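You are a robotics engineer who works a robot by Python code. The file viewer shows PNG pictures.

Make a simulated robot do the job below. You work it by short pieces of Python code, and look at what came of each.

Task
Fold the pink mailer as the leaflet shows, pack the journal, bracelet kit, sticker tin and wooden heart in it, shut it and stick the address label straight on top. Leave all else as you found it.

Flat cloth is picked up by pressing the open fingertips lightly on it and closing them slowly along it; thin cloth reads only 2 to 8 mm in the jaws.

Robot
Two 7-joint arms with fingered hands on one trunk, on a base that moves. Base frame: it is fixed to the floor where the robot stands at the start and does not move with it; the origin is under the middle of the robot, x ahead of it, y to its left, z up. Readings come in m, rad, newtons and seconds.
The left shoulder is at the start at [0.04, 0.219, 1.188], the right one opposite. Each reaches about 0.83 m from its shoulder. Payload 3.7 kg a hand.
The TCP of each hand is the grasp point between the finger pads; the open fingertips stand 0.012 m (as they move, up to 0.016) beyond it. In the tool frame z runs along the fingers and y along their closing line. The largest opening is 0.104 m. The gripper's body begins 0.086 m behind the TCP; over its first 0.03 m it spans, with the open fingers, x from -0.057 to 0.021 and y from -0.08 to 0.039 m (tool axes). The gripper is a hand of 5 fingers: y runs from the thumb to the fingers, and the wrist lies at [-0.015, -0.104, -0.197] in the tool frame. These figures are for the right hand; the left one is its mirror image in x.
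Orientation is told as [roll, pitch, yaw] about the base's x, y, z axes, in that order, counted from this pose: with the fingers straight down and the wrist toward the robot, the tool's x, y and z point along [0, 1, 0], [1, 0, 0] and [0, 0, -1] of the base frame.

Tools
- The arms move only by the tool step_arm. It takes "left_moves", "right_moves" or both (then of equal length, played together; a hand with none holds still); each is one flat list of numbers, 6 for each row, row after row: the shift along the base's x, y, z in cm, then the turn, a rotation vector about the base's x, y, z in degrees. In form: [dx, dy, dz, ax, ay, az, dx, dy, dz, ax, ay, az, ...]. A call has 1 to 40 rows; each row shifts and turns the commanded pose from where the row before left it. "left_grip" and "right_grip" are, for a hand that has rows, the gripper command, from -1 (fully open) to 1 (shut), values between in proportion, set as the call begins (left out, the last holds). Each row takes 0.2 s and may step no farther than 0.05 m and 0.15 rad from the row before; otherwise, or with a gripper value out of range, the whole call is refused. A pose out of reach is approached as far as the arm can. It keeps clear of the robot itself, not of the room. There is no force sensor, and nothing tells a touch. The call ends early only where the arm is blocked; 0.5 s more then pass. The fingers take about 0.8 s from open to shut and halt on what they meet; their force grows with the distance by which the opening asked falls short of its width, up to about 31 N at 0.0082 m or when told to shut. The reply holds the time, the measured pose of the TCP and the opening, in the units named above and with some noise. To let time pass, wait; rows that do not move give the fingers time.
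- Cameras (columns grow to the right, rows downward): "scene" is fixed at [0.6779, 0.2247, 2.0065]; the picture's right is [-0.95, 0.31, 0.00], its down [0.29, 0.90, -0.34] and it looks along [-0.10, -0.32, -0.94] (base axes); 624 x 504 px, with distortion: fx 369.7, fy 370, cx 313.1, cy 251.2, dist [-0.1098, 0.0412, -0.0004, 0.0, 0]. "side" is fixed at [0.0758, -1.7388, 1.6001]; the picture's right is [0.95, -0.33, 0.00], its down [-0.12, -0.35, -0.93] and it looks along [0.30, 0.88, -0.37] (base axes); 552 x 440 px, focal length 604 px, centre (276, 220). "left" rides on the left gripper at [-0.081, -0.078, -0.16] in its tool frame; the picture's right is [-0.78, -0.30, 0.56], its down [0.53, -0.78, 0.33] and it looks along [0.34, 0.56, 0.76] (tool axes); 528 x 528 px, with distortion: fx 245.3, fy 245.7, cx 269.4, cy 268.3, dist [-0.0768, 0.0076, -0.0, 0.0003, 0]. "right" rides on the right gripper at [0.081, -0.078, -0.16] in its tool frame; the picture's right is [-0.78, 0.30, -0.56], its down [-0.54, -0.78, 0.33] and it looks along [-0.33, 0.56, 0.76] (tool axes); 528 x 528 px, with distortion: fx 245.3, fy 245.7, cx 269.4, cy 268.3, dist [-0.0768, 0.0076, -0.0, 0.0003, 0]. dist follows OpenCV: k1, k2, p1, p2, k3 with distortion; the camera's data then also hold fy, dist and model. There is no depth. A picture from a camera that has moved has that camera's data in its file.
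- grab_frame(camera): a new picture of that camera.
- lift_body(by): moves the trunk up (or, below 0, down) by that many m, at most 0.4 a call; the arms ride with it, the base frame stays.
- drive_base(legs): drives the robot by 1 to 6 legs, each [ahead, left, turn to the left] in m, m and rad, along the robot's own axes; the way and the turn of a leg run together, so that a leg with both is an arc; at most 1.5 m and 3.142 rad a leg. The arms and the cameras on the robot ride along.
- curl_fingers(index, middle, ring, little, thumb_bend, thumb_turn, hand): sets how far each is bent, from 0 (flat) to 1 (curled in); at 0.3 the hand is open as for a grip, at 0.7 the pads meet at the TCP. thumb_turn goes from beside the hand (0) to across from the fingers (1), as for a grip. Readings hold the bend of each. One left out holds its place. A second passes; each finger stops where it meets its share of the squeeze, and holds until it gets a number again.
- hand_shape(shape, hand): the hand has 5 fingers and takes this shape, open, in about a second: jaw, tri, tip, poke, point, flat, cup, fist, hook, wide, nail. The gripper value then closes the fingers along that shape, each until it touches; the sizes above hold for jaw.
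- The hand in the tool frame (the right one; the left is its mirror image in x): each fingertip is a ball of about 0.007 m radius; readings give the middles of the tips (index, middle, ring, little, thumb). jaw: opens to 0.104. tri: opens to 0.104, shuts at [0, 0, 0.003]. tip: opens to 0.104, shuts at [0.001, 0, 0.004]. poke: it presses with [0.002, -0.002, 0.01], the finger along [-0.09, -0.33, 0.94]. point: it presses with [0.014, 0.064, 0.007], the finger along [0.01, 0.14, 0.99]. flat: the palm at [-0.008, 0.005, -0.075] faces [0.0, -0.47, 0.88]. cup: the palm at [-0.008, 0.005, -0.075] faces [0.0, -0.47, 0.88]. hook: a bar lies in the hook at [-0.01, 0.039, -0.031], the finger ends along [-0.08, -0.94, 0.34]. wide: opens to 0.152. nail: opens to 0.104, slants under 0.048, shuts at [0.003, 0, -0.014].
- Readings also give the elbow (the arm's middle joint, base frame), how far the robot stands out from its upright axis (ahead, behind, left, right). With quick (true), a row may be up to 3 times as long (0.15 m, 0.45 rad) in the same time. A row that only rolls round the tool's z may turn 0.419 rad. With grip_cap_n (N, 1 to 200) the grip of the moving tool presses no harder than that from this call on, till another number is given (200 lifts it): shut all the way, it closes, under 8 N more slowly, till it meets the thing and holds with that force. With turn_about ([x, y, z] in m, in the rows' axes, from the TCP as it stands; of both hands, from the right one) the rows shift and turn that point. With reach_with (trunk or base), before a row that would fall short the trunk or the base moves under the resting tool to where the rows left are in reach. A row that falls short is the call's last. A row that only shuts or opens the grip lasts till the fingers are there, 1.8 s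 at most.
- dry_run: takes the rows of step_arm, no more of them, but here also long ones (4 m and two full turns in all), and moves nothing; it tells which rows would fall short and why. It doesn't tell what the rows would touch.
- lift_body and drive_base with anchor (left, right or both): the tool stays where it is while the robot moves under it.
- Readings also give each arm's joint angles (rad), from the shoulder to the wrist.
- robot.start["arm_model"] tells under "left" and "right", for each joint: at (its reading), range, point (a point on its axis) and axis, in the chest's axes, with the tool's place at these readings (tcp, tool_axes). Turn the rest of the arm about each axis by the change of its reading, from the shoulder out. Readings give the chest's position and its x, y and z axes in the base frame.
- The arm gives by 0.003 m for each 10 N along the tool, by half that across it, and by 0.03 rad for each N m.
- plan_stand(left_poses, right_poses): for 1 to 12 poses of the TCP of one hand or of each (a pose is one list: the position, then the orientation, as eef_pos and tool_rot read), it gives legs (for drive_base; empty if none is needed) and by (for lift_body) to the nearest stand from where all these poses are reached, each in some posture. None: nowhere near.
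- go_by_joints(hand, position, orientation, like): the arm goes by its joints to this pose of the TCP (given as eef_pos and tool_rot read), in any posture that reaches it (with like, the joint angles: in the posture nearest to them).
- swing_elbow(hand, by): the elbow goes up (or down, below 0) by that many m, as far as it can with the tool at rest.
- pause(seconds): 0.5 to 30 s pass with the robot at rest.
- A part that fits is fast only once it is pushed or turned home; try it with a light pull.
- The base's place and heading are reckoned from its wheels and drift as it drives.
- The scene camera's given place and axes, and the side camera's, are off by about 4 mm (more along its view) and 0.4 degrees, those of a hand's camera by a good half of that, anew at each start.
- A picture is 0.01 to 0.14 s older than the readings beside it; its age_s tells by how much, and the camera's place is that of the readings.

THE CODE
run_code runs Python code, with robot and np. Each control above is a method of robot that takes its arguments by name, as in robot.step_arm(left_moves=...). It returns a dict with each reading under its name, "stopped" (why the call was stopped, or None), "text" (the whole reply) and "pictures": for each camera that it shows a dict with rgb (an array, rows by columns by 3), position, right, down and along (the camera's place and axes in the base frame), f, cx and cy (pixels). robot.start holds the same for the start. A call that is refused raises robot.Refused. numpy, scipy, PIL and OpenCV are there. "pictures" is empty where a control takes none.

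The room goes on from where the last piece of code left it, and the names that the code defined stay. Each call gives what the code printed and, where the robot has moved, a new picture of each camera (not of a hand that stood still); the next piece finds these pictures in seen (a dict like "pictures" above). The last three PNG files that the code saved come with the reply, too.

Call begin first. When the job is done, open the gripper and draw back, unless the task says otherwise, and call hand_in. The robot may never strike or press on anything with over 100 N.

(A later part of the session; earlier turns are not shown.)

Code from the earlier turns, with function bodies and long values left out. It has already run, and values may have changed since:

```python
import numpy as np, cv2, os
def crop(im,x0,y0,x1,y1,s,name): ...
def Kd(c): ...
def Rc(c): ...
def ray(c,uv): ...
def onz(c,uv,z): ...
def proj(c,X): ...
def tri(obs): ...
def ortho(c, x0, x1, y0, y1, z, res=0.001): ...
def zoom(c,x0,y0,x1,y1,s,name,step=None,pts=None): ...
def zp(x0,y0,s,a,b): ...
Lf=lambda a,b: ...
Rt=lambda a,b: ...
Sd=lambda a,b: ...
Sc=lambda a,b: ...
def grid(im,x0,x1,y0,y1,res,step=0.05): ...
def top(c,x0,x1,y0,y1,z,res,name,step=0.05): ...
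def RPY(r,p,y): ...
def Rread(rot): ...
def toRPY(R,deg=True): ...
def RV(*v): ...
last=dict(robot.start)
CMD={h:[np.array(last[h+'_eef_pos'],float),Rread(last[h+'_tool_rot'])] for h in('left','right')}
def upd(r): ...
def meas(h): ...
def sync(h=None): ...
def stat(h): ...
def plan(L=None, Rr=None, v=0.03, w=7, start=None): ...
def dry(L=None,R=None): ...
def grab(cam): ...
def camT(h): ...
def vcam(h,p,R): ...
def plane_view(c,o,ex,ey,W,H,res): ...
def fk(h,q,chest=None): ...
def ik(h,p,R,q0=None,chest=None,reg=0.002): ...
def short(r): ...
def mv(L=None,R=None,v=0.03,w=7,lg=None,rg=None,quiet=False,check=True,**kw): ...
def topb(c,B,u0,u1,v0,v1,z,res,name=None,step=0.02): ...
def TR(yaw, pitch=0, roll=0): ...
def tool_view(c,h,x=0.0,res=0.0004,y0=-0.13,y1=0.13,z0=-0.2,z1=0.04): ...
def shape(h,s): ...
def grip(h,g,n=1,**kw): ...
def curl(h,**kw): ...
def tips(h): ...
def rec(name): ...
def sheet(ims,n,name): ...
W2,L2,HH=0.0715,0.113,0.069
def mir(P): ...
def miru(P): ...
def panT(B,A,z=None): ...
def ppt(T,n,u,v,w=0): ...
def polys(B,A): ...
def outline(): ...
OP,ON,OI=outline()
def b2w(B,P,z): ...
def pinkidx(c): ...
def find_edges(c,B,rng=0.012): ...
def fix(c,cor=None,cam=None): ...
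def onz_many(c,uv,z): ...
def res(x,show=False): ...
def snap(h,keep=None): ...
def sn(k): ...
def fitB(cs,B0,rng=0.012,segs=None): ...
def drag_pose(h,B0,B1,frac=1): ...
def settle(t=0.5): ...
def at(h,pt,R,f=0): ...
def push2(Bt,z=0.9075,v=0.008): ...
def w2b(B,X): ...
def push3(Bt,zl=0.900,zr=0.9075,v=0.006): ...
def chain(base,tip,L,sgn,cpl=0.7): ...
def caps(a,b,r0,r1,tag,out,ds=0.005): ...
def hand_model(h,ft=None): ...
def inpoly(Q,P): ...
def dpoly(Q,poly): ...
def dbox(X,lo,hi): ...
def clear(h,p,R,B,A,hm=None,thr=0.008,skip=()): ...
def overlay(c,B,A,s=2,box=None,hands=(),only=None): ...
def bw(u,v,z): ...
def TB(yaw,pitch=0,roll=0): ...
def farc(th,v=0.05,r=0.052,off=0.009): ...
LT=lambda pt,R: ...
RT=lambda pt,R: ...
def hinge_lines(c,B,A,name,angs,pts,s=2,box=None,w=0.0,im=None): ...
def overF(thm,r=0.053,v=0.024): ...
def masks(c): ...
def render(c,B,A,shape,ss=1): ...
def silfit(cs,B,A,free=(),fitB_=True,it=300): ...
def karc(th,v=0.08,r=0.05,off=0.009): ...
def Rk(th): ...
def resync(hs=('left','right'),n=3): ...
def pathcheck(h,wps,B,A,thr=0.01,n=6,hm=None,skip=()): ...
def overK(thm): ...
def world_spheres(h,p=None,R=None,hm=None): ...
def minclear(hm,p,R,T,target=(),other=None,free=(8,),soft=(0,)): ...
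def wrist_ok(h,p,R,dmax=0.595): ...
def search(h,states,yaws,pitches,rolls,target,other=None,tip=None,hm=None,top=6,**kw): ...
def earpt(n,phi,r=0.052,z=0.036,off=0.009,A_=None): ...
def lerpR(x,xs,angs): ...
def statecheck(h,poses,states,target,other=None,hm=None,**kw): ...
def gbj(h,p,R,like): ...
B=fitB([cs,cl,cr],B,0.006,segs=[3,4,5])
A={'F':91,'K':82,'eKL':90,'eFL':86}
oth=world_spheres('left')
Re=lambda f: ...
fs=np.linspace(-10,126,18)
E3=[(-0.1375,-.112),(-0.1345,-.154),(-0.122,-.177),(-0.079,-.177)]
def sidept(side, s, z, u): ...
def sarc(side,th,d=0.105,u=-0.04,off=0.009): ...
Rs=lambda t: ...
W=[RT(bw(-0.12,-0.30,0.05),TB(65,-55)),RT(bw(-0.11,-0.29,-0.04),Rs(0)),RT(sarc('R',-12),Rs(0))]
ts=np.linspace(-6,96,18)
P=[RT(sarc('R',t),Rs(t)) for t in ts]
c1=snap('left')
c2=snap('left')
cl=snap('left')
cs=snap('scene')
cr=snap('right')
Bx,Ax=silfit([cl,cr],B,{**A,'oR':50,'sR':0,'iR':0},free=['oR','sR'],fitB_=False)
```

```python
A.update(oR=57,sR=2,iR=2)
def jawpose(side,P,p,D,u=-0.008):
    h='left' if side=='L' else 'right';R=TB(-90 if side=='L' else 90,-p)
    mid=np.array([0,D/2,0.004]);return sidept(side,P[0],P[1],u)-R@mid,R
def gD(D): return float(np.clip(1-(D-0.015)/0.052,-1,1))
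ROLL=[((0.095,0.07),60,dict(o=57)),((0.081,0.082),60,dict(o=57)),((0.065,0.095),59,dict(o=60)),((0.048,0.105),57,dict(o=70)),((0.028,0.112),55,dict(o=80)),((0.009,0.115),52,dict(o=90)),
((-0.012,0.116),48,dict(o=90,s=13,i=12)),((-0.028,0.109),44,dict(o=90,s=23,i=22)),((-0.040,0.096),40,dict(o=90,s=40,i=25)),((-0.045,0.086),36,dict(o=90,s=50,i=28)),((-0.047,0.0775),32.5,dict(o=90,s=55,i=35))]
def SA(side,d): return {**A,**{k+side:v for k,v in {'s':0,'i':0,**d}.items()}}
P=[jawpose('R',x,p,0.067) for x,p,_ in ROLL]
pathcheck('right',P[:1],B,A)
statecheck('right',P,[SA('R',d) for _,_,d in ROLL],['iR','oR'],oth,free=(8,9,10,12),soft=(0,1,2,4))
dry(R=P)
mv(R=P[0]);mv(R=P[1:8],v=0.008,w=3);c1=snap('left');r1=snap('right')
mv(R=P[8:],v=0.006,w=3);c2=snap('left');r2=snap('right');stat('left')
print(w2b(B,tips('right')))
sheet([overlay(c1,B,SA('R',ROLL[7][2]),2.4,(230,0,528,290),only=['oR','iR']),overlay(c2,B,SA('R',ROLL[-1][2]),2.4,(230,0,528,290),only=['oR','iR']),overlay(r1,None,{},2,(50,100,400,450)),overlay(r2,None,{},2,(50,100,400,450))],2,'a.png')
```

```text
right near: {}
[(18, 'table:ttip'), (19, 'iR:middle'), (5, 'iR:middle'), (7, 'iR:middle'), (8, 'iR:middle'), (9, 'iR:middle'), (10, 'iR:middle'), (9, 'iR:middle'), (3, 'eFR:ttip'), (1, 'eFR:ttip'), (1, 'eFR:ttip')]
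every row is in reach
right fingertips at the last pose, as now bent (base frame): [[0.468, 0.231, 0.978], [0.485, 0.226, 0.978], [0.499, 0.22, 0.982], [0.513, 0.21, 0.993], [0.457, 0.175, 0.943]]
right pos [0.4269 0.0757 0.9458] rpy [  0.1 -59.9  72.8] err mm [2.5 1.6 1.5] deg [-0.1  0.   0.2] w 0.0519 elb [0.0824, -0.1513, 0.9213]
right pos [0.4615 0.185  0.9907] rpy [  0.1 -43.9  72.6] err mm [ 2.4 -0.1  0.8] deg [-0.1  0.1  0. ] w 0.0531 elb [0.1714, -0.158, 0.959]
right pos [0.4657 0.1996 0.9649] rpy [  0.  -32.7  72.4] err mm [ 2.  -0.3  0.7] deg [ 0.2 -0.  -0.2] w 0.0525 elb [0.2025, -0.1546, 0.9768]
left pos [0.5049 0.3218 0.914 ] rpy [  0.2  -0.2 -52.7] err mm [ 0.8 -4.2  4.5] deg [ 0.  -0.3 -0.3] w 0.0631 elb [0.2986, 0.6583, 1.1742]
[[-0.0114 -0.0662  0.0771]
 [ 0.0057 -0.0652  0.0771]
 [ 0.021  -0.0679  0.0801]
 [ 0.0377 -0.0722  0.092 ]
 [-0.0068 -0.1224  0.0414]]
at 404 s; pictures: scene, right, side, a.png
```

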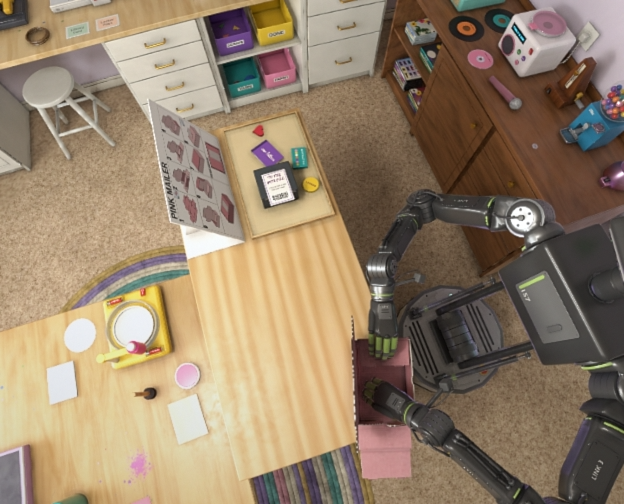

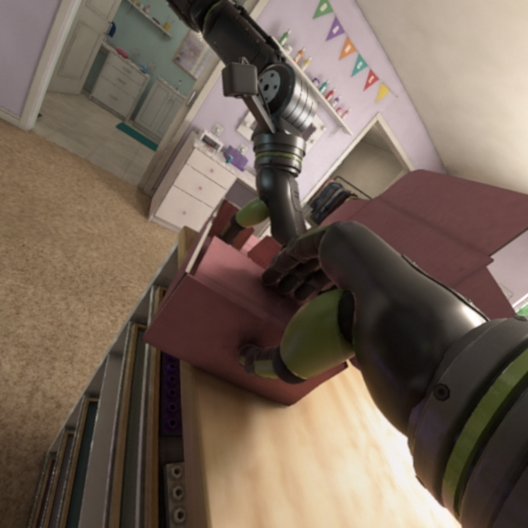

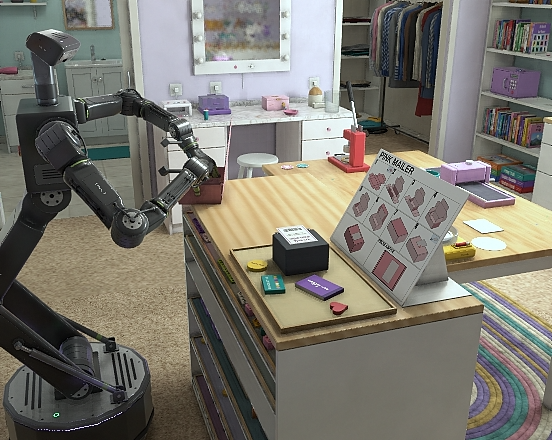

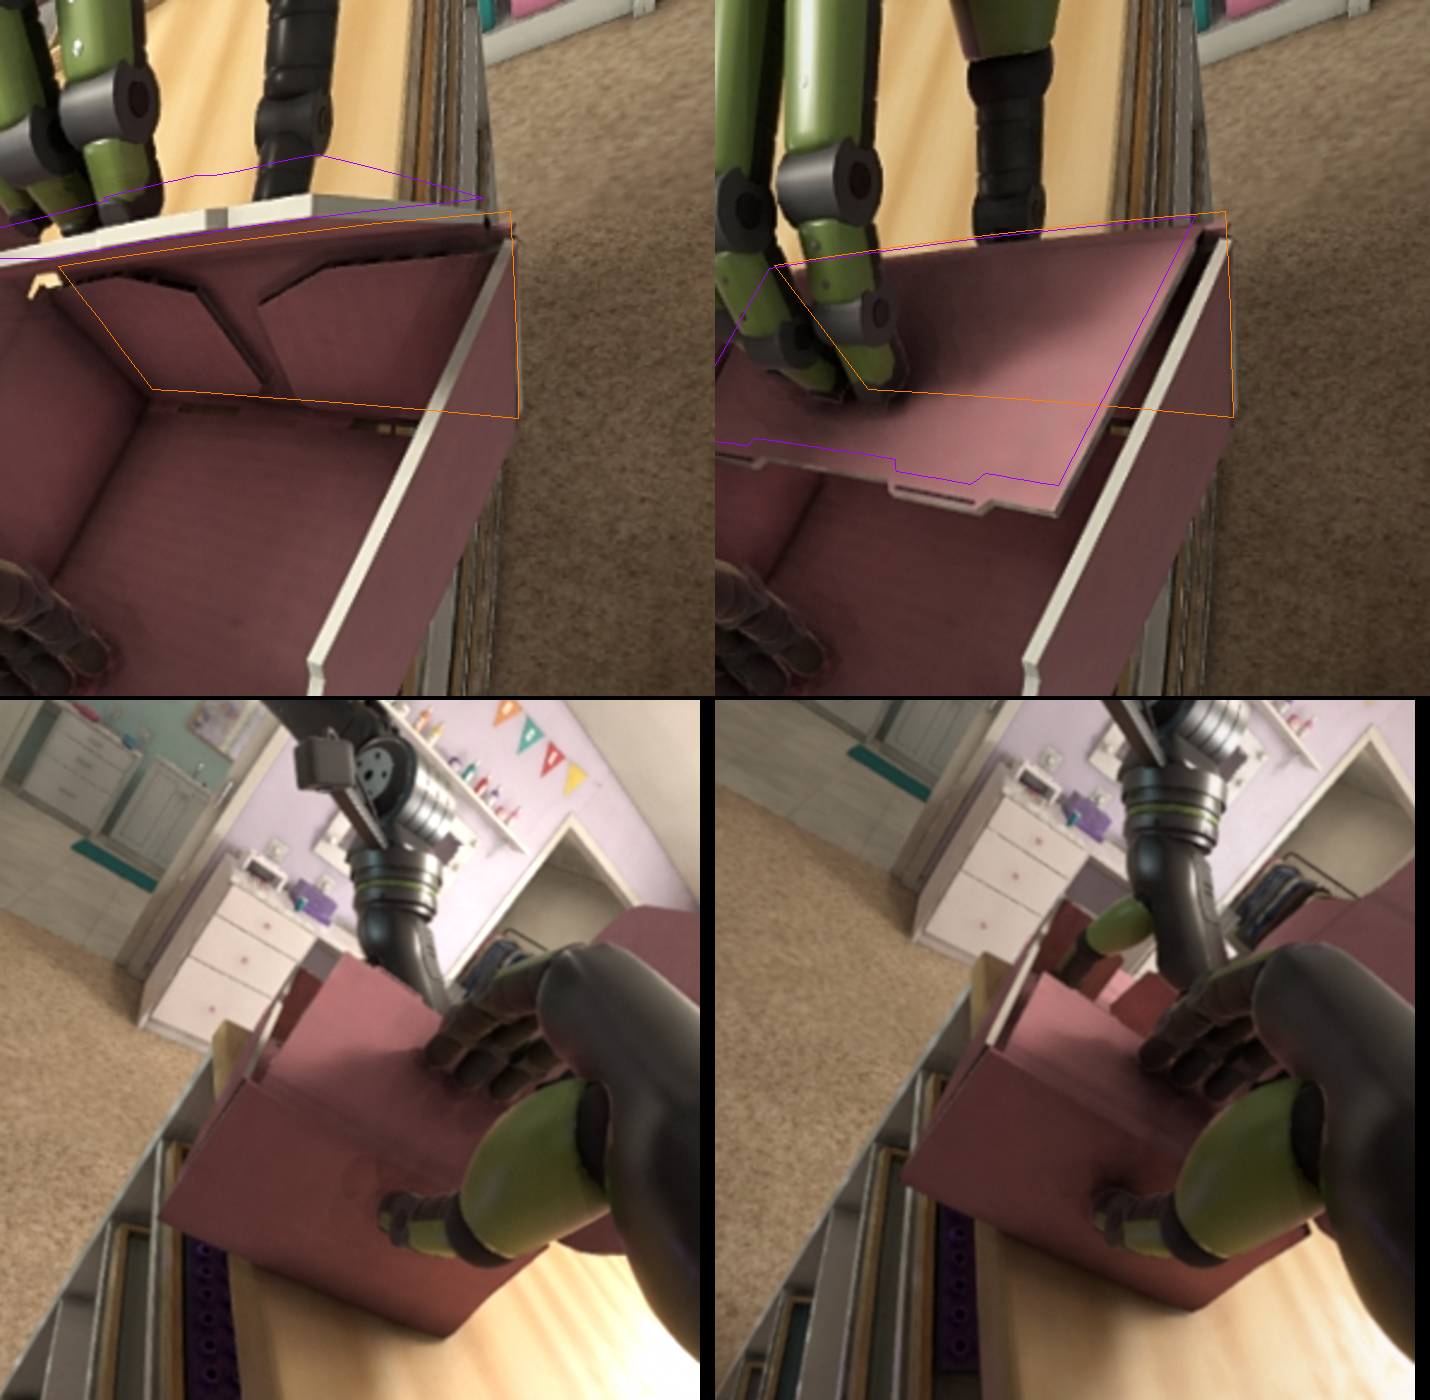

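```python
ROLL2=[((-0.0475,0.070),27,0.063),((-0.047,0.062),21,0.060),((-0.044,0.053),15,0.055),((-0.0385,0.044),8,0.048)]
def rollstep(side,steps,du=-0.008,ds=0.0):
    h='left' if side=='L' else 'right'
    for x,p,D in steps:
        kw={('L' if side=='L' else 'R'):jawpose(side,(x[0]+ds,x[1]),p,D,du),('lg' if side=='L' else 'rg'):gD(D)}
        mv(v=0.004,w=3,quiet=True,**kw);t=w2b(B,tips(h));sg=1 if side=='L' else -1
        print(x,'mid s,z',round(sg*t[1,1]-L2,4),round(t[1,2]+.0012,4),'idx',round(sg*t[0,1]-L2,4),'thumb',round(sg*t[4,1]-L2,4),round(t[4,2]+.0012,4),last[h+'_grip_width'])
rollstep('R',ROLL2[1:]);stat('right');stat('left')
c2=snap('left');r2=snap('right')
sheet([overlay(c2,None,{},2.4,(230,0,528,290)),overlay(r2,None,{},2,(50,150,400,500))],2,'a.png')
```

```text
(-0.047, 0.062) mid s,z -0.0462 0.0655 idx -0.046 thumb 0.0072 0.0429 0.0435
(-0.044, 0.053) mid s,z -0.0433 0.0554 idx -0.0425 thumb 0.007 0.044 0.0387
(-0.0385, 0.044) mid s,z -0.0415 0.0472 idx -0.039 thumb 0.0062 0.0414 0.0333
right pos [0.467  0.1979 0.9484] rpy [-0.2 -8.1 72.2] err mm [4.  0.3 2.5] deg [ 0.  -0.2 -0.4] w 0.0333 elb [0.2579, -0.1342, 1.0183]
left pos [0.5049 0.3219 0.914 ] rpy [  0.3  -0.2 -52.7] err mm [ 0.8 -4.1  4.5] deg [ 0.1 -0.4 -0.3] w 0.0628 elb [0.2986, 0.6583, 1.1742]
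at 408 s; pictures: scene, right, side, a.png
```

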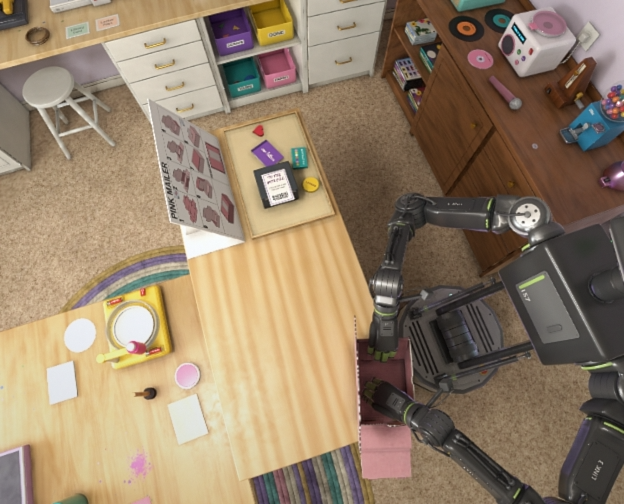

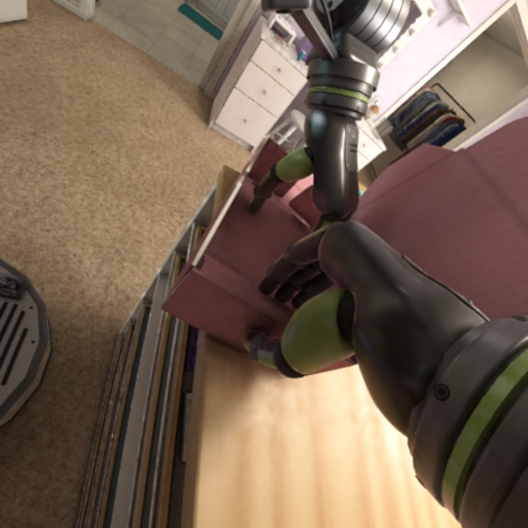

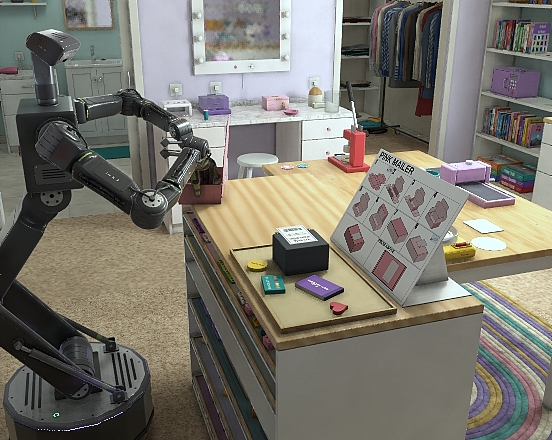

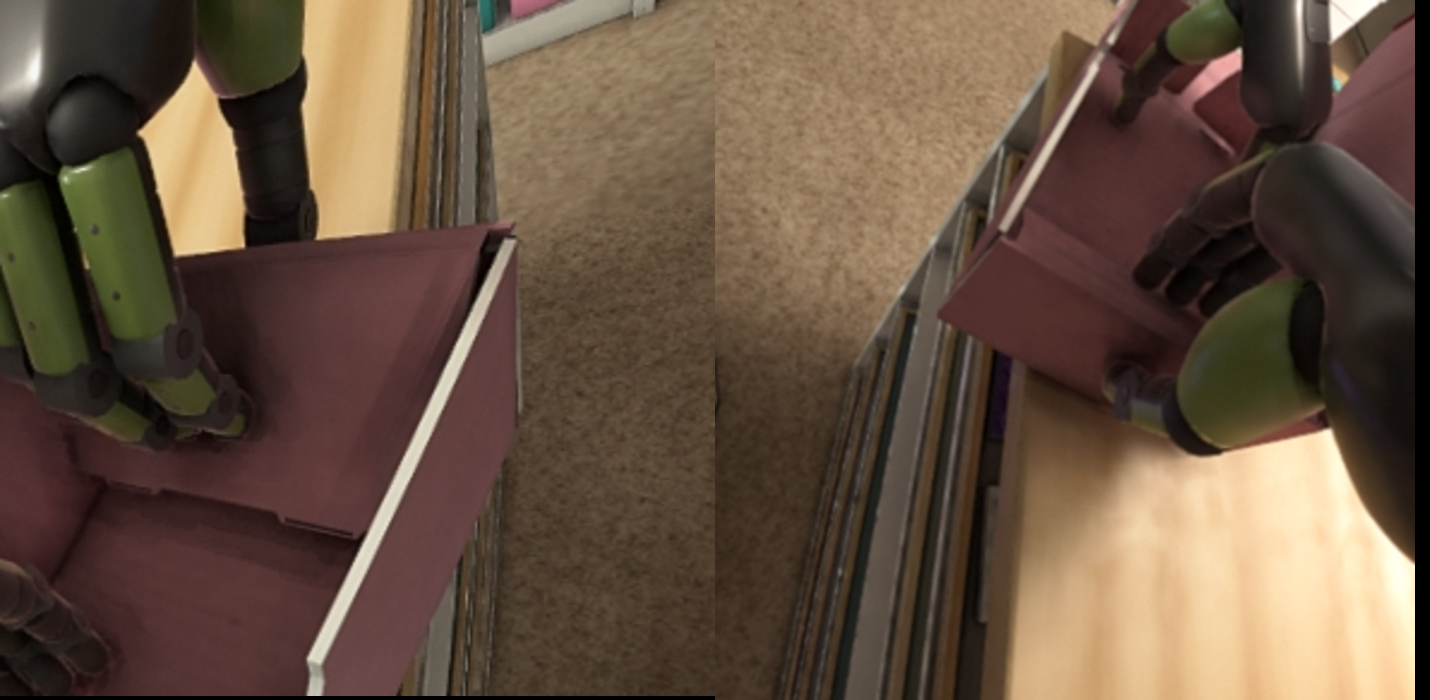

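```python
ROLL3=[((-0.032,0.037),3,0.041),((-0.026,0.033),0,0.035),((-0.021,0.030),0,0.030)]
rollstep('R',ROLL3,ds=-0.001);stat('right')
c1=snap('left')
rollstep('R',[((-0.0155,0.029),0,0.023)],ds=-0.001);stat('right')
c2=snap('left');r2=snap('right')
sheet([overlay(c1,None,{},4,(260,80,460,260)),overlay(c2,None,{},4,(260,80,460,260))],2,'a.png')
```

```text
(-0.032, 0.037) mid s,z -0.0308 0.0398 idx -0.0304 thumb 0.0062 0.0388 0.0262
(-0.026, 0.033) mid s,z -0.0249 0.037 idx -0.0251 thumb 0.0043 0.0384 0.0206
(-0.021, 0.03) mid s,z -0.0244 0.0364 idx -0.0237 thumb 0.0042 0.0373 0.0189
right pos [0.4643 0.1923 0.94  ] rpy [-0.3  0.1 72.4] err mm [3.5 1.5 4.7] deg [-0.2 -0.3 -0.3] w 0.0189 elb [0.273, -0.1249, 1.0326]
(-0.0155, 0.029) mid s,z -0.0225 0.0383 idx -0.0214 thumb 0.0065 0.0378 0.0163
right pos [0.4643 0.1897 0.9414] rpy [-0.5 -0.2 72.4] err mm [4.1 0.9 7.1] deg [ 0.1 -0.6 -0.2] w 0.0163 elb [0.2701, -0.1316, 1.031]
at 412 s; pictures: scene, right, side, a.png
```

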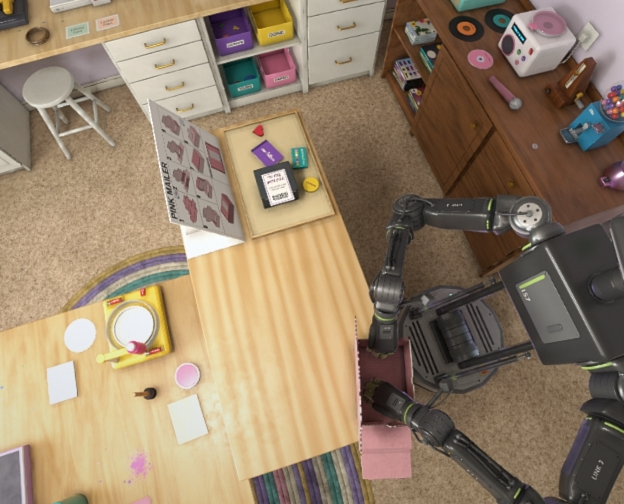

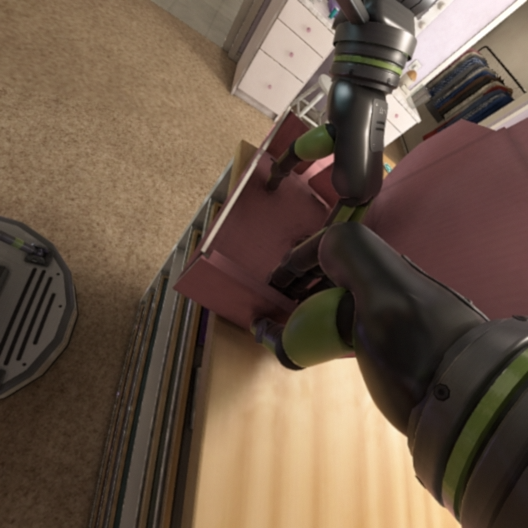

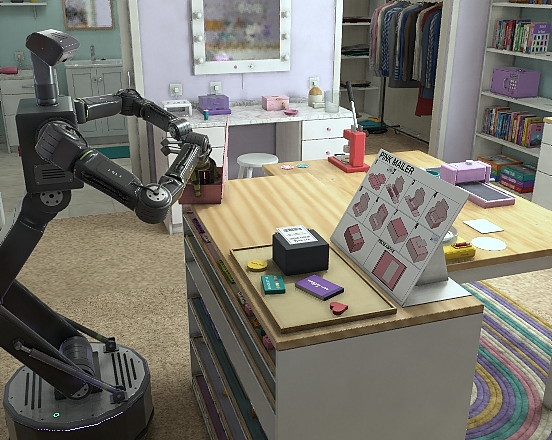

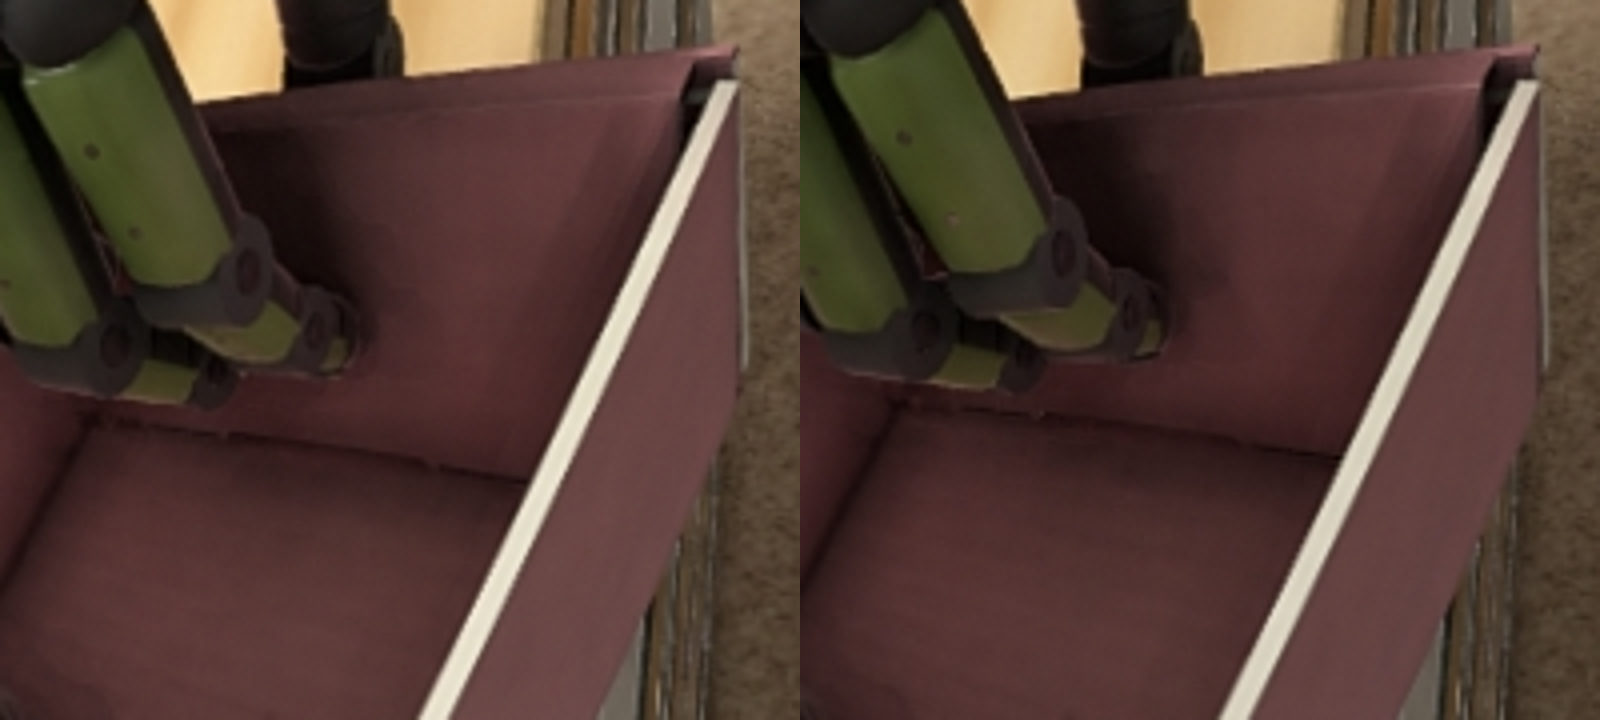

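```python
rollstep('R',[((-0.0155,0.037),0,0.023)],ds=-0.001);stat('right')
c1=snap('left')
rollstep('R',[((-0.0135,0.038),0,0.018)],ds=-0.001);stat('right')
c2=snap('left');r2=snap('right')
sheet([overlay(c1,None,{},4,(260,80,460,260)),overlay(c2,None,{},4,(260,80,460,260))],2,'a.png')
```

```text
(-0.0155, 0.037) mid s,z -0.0154 0.0361 idx -0.0139 thumb 0.0041 0.0373 0.0112
right pos [0.4622 0.1882 0.9399] rpy [-0.1  0.5 72.5] err mm [ 2.  -0.6 -2.4] deg [-0.5  0.1 -0.1] w 0.0112 elb [0.2711, -0.1259, 1.0311]
(-0.0135, 0.038) mid s,z -0.015 0.0394 idx -0.0137 thumb 0.0038 0.0383 0.0067
right pos [0.464  0.189  0.9423] rpy [-0.2  0.4 72.4] err mm [ 3.6 -0.3 -1. ] deg [-0.4 -0.  -0.2] w 0.0067 elb [0.2741, -0.1261, 1.0331]
at 414 s; pictures: scene, right, side, a.png
```

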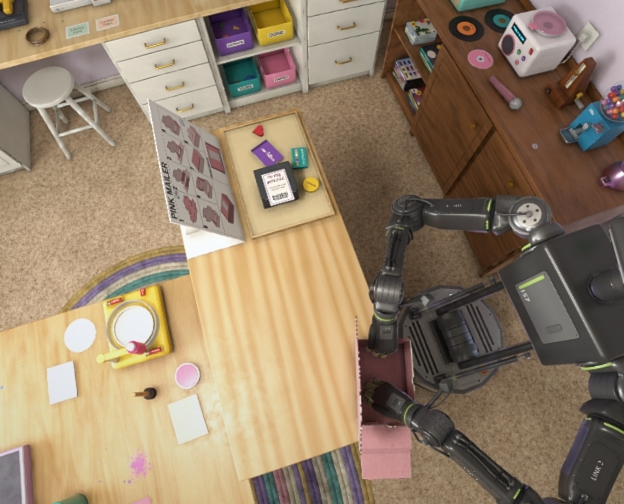

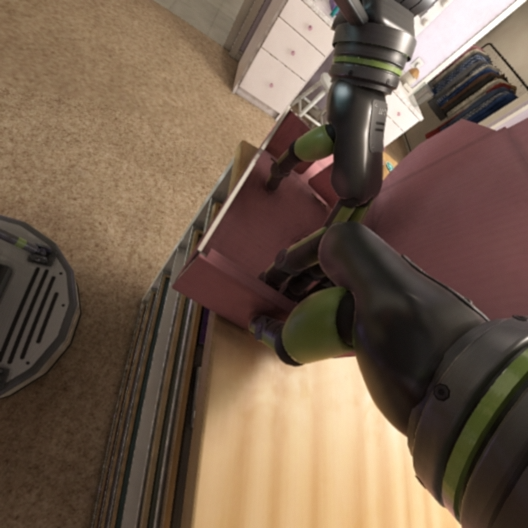

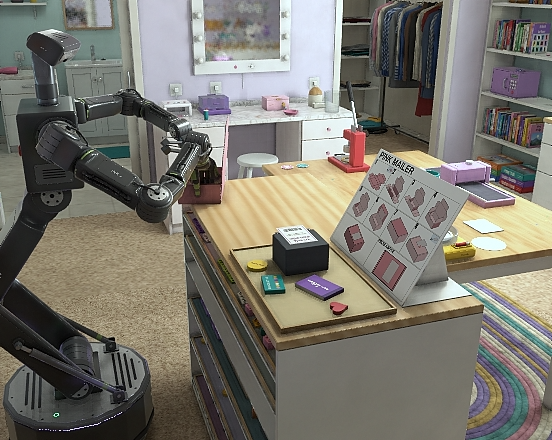

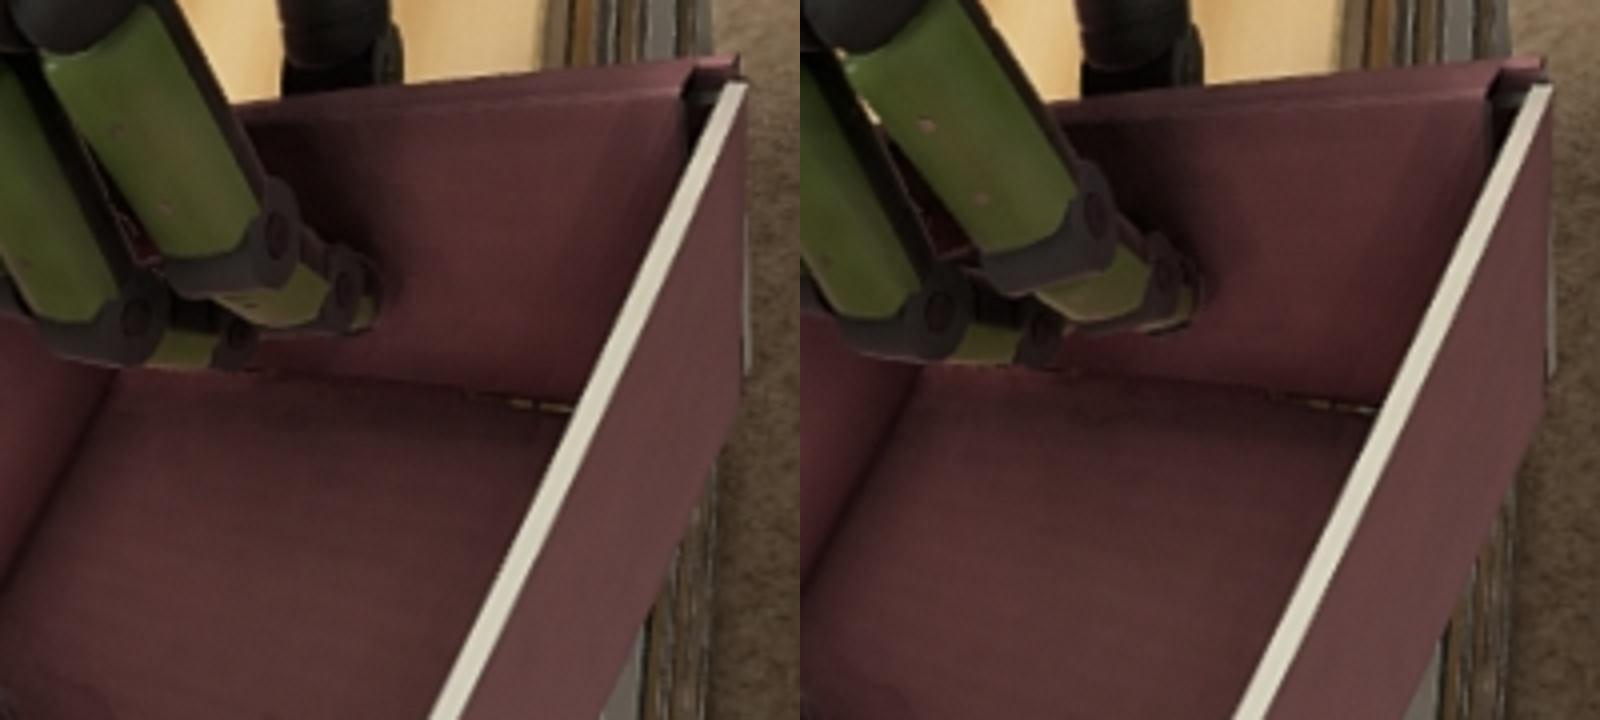

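```python
rollstep('R',[((-0.0135,0.034),0,0.018)],ds=-0.001);stat('right')
grip('right',0.7,2);c1=snap('left');print(last['right_grip_width'])
grip('right',0.3,2);settle();c2=snap('left');r2=snap('right');stat('right')
sheet([overlay(c1,None,{},4,(260,80,460,260)),overlay(c2,None,{},4,(260,80,460,260))],2,'a.png')
```

```text
(-0.0135, 0.034) mid s,z -0.0152 0.0381 idx -0.0145 thumb 0.0033 0.0377 0.0083
right pos [0.4616 0.1899 0.941 ] rpy [-0.1  0.2 72.6] err mm [1.2 0.6 1.7] deg [-0.2  0.  -0.1] w 0.0083 elb [0.2736, -0.1245, 1.0336]
0.0145
right pos [0.4619 0.1909 0.9398] rpy [-0.1  0.2 72.5] err mm [1.5 1.6 0.5] deg [-0.2 -0.  -0.2] w 0.0365 elb [0.2715, -0.1261, 1.0316]
at 417 s; pictures: scene, right, side, a.png
```

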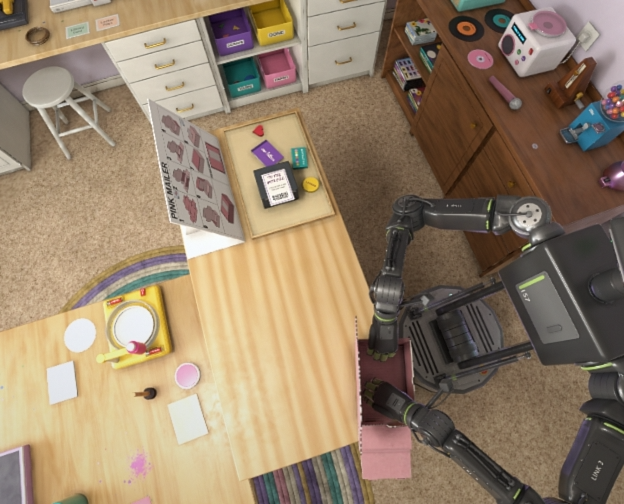

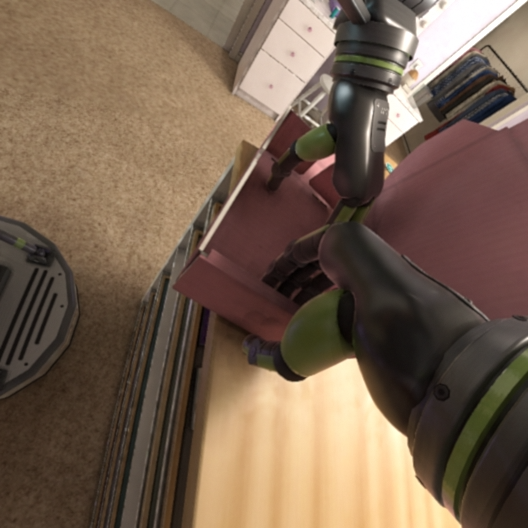

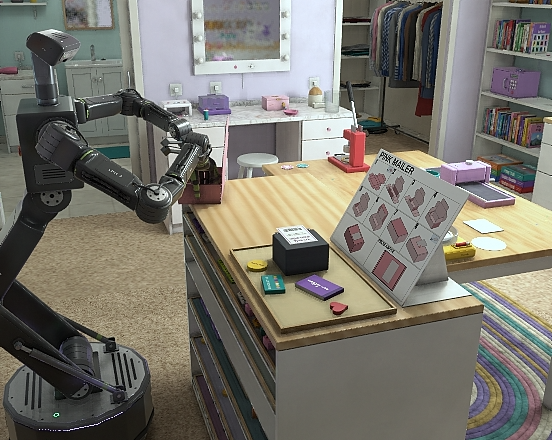

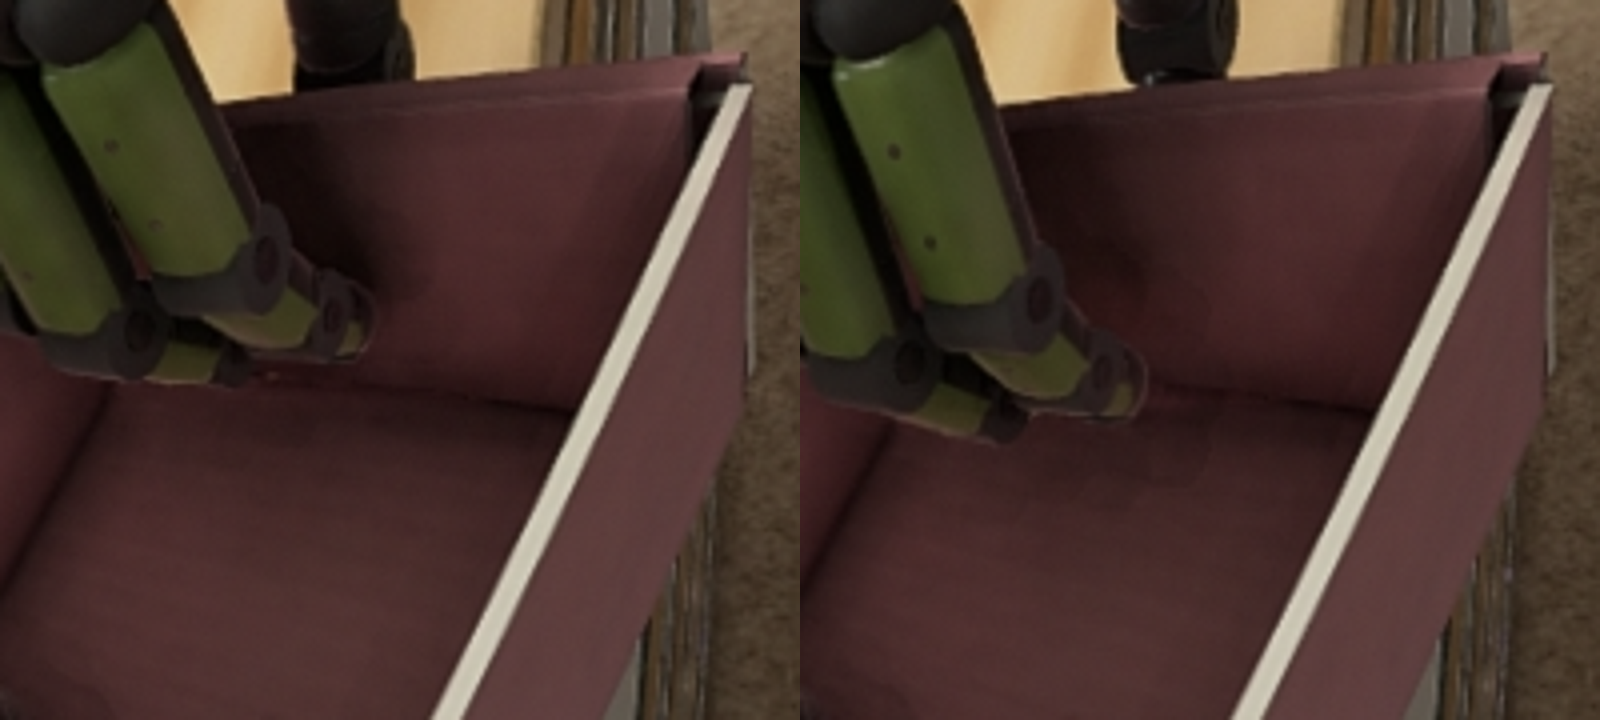

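```python
A.update(oR=90,sR=90,iR=90,K=88,F=88,eFR=90,eKR=90)
p,R=CMD['left'];mv(L=[(p+[0,0,0.015],R),(bw(-0.02,0.04,0.10),R),(bw(-0.10,0.22,0.15),TB(-30))],quiet=True)
cl=snap('left');overlay(cl,B,A,2).save('a.png')
grip('right',1,grip_cap_n=25);settle()
B1=[0.505,0.293,0]
mv(R=drag_pose('right',B,B1),v=0.006,w=3)
cs=snap('scene');Bm,_=silfit([cs],[0.505,0.29,-8],A);overlay(cs,Bm,A,3.5,(280,300,480,500)).save('b.png')
```

```text
right pos [0.498  0.1867 0.9395] rpy [ 0.1 -0.1 89.7] err mm [1.  1.2 0.2] deg [ 0.1  0.1 -0.3] w 0.0007 elb [0.2986, -0.0974, 1.045]
sil [  0.5287   0.2869 -12.5151] {'F': 88, 'K': 88, 'eKL': 90, 'eFL': 86, 'eKR': 90, 'eFR': 90, 'oR': 90, 'sR': 90, 'iR': 90} 87
at 425 s; pictures: scene, right, left, side, a.png, b.png
```

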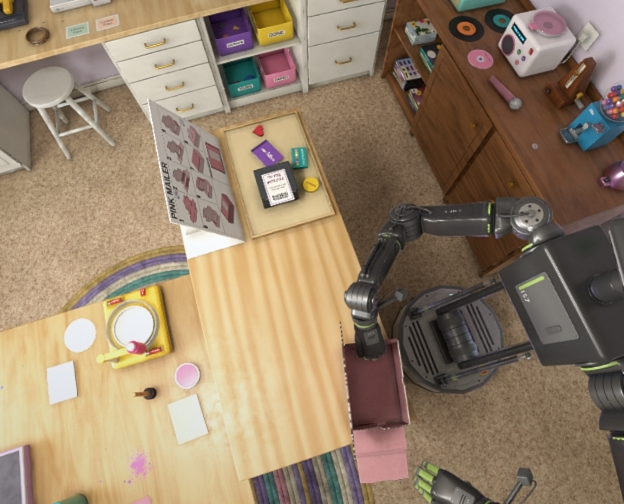

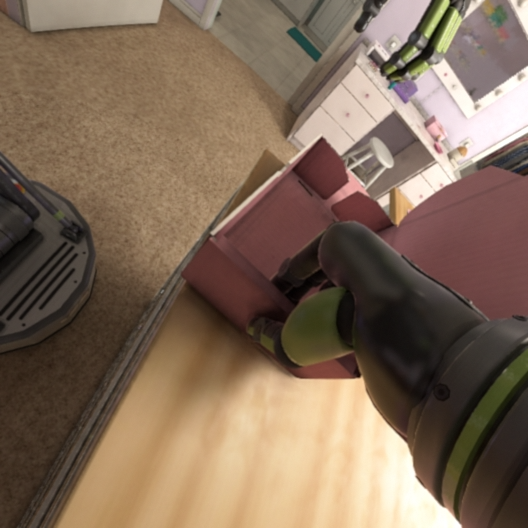

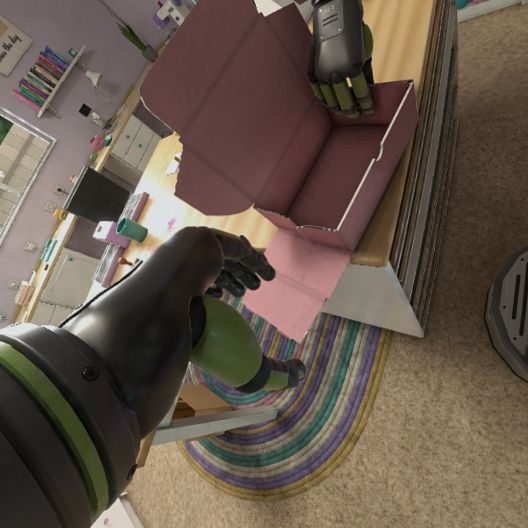

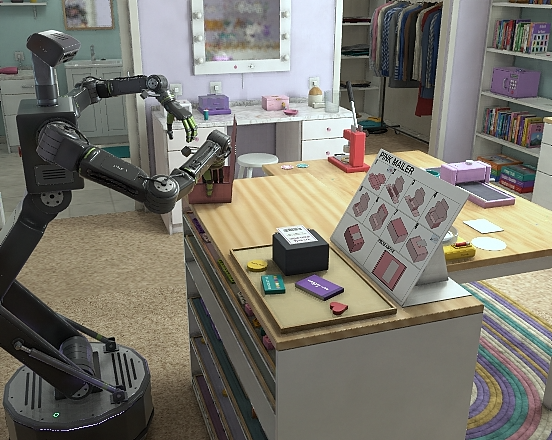

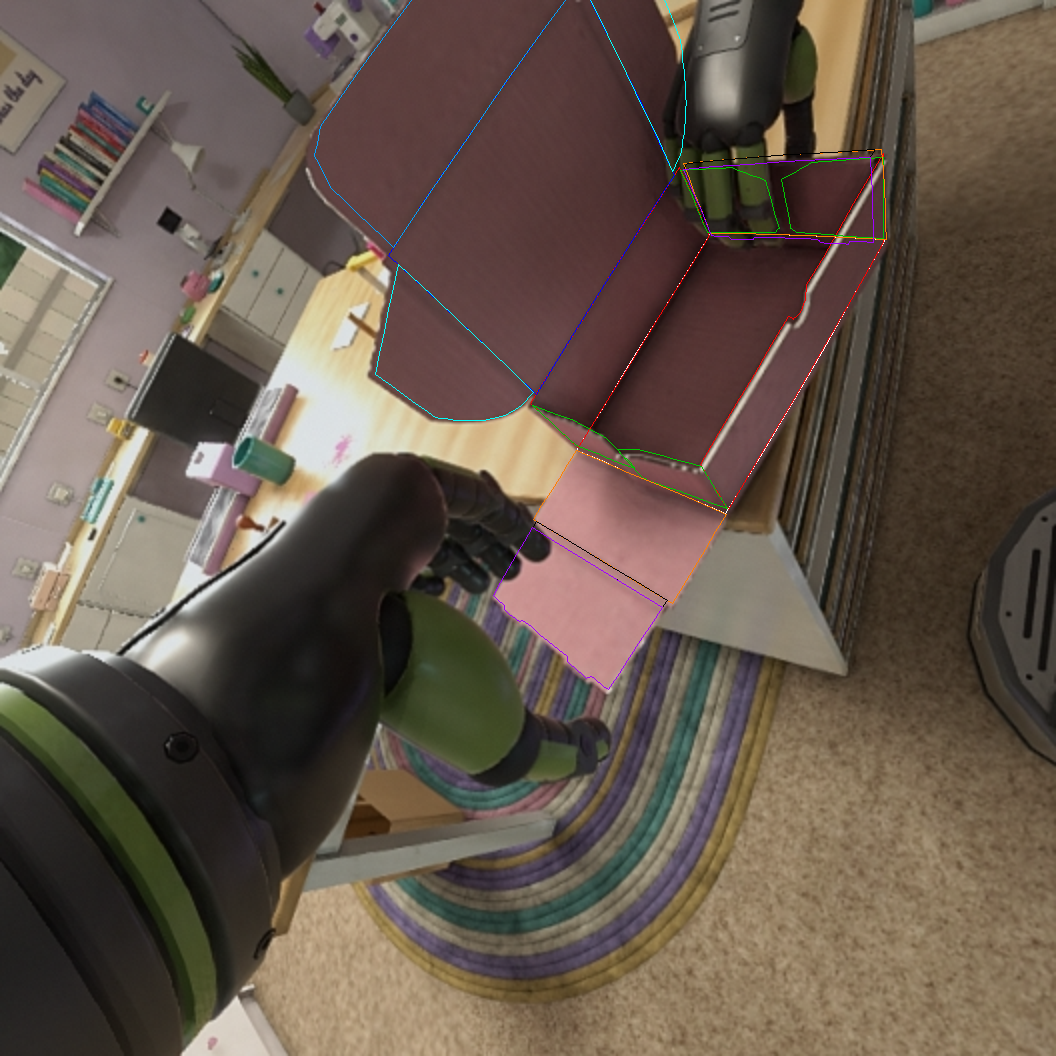

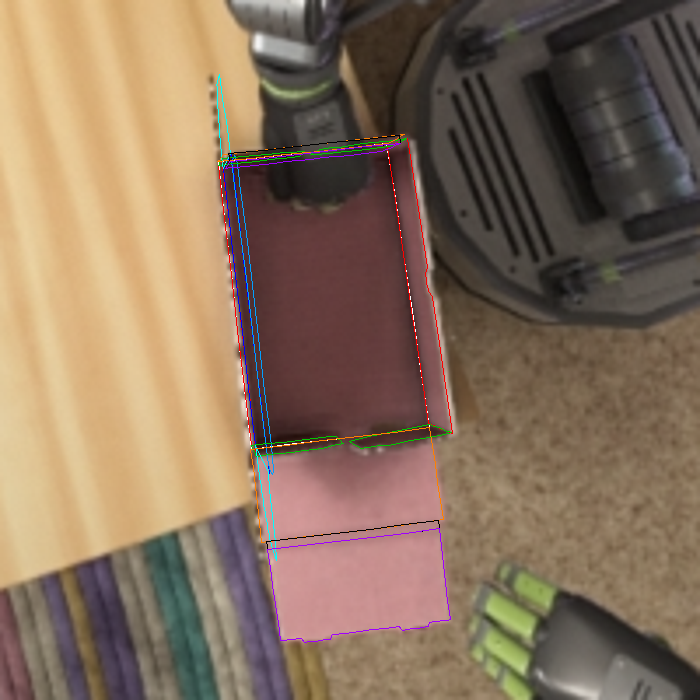

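```python
q=w2b(Bm,CMD['right'][0]);print(q)
B1=[0.508,0.295,15]
pt=b2w(B1,q[:,:2],CMD['right'][0][2])[0]
mv(R=(pt,TR(118)),v=0.006,w=3)
cs=snap('scene');Bm,_=silfit([cs],B1,A);overlay(cs,Bm,A,3.5,(280,300,480,500)).save('b.png');print(last['right_fingertips'])
```

```text
[[-0.009  -0.1059  0.0368]]
right pos [0.5285 0.1928 0.9401] rpy [ -0.1   0.  117.7] err mm [1.8 2.4 0.8] deg [ 0.  -0.1 -0.3] w 0.0007 elb [0.335, -0.0334, 1.0818]
sil [ 0.5046  0.2952 17.638 ] {'F': 88, 'K': 88, 'eKL': 90, 'eFL': 86, 'eKR': 90, 'eFR': 90, 'oR': 90, 'sR': 90, 'iR': 90} 78
[[0.0054, 0.0064, 0.0054], [-0.0119, 0.005, 0.0033], [-0.0279, 0.0025, 0.0005], [-0.0427, 0.0033, -0.0118], [0.0005, -0.0128, 0.0022]]
at 427 s; pictures: scene, right, side, b.png
```

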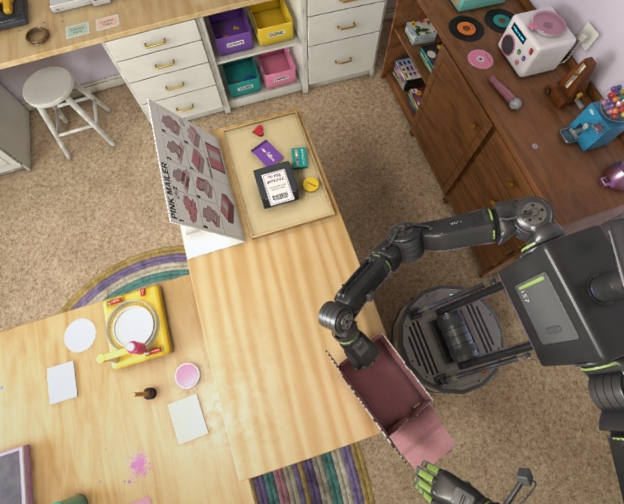

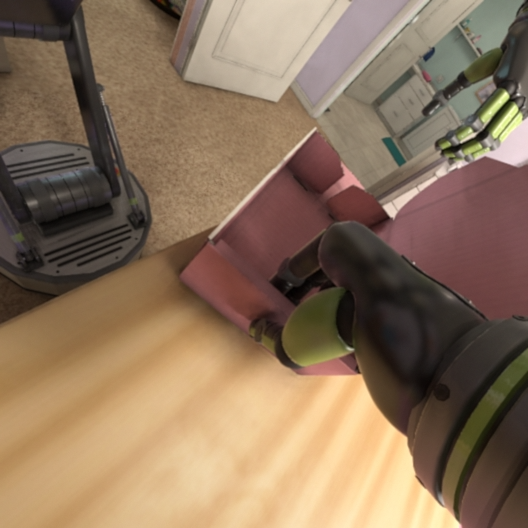

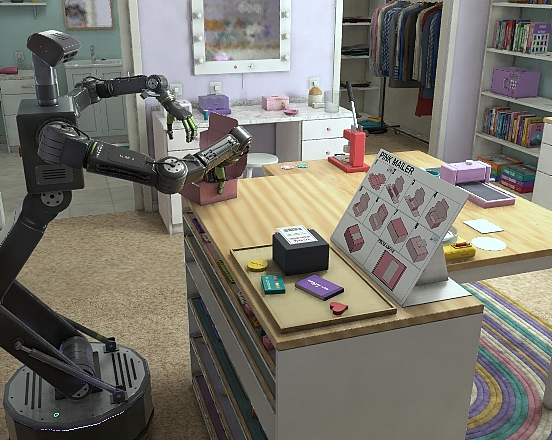

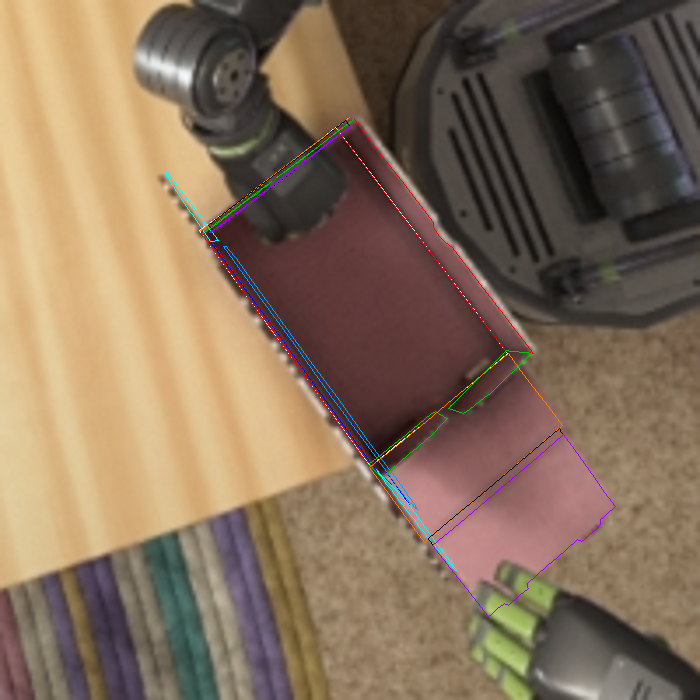

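```python
B=Bm;A.update(K=86,F=87)
grip('right',0.2,2,grip_cap_n=200)
p,R=CMD['right'];mv(R=[(p+[-0.003,0,0.06],TB(95)),(bw(-0.03,-0.05,0.11),TB(45))],quiet=True)
mv(L=(bw(-0.04,0.30,0.12),TB(-60,0)),rg=None,quiet=True)
grip('right',-0.3);shape('left','point');resync()
cs=snap('scene');cl=snap('left');cr=snap('right')
_OP,_ON,_OI=OP,ON,OI
m=OP[:,1]>0;OP,ON,OI=OP[m],ON[m],OI[m]
for c in(cs,cl,cr):
    try: fitB([c],B,0.007,segs=[3,4,5])
    except Exception as e: print(e)
B=fitB([cs,cl,cr],B,0.007,segs=[3,4,5])
OP,ON,OI=_OP,_ON,_OI
sheet([overlay(cl,B,A,2.4,(220,30,520,320)),overlay(cr,B,A,2,(0,30,350,380))],2,'a.png')
```

```text
B [ 0.5019  0.2946 18.033 ] n 16 rms 0.38
B [ 0.5037  0.2979 17.6285] n 1 rms 0.0
B [ 0.5019  0.2941 18.1817] n 18 rms 0.37
B [ 0.5016  0.2943 18.0631] n 35 rms 0.49
at 437 s; pictures: scene, right, left, side, a.png
```

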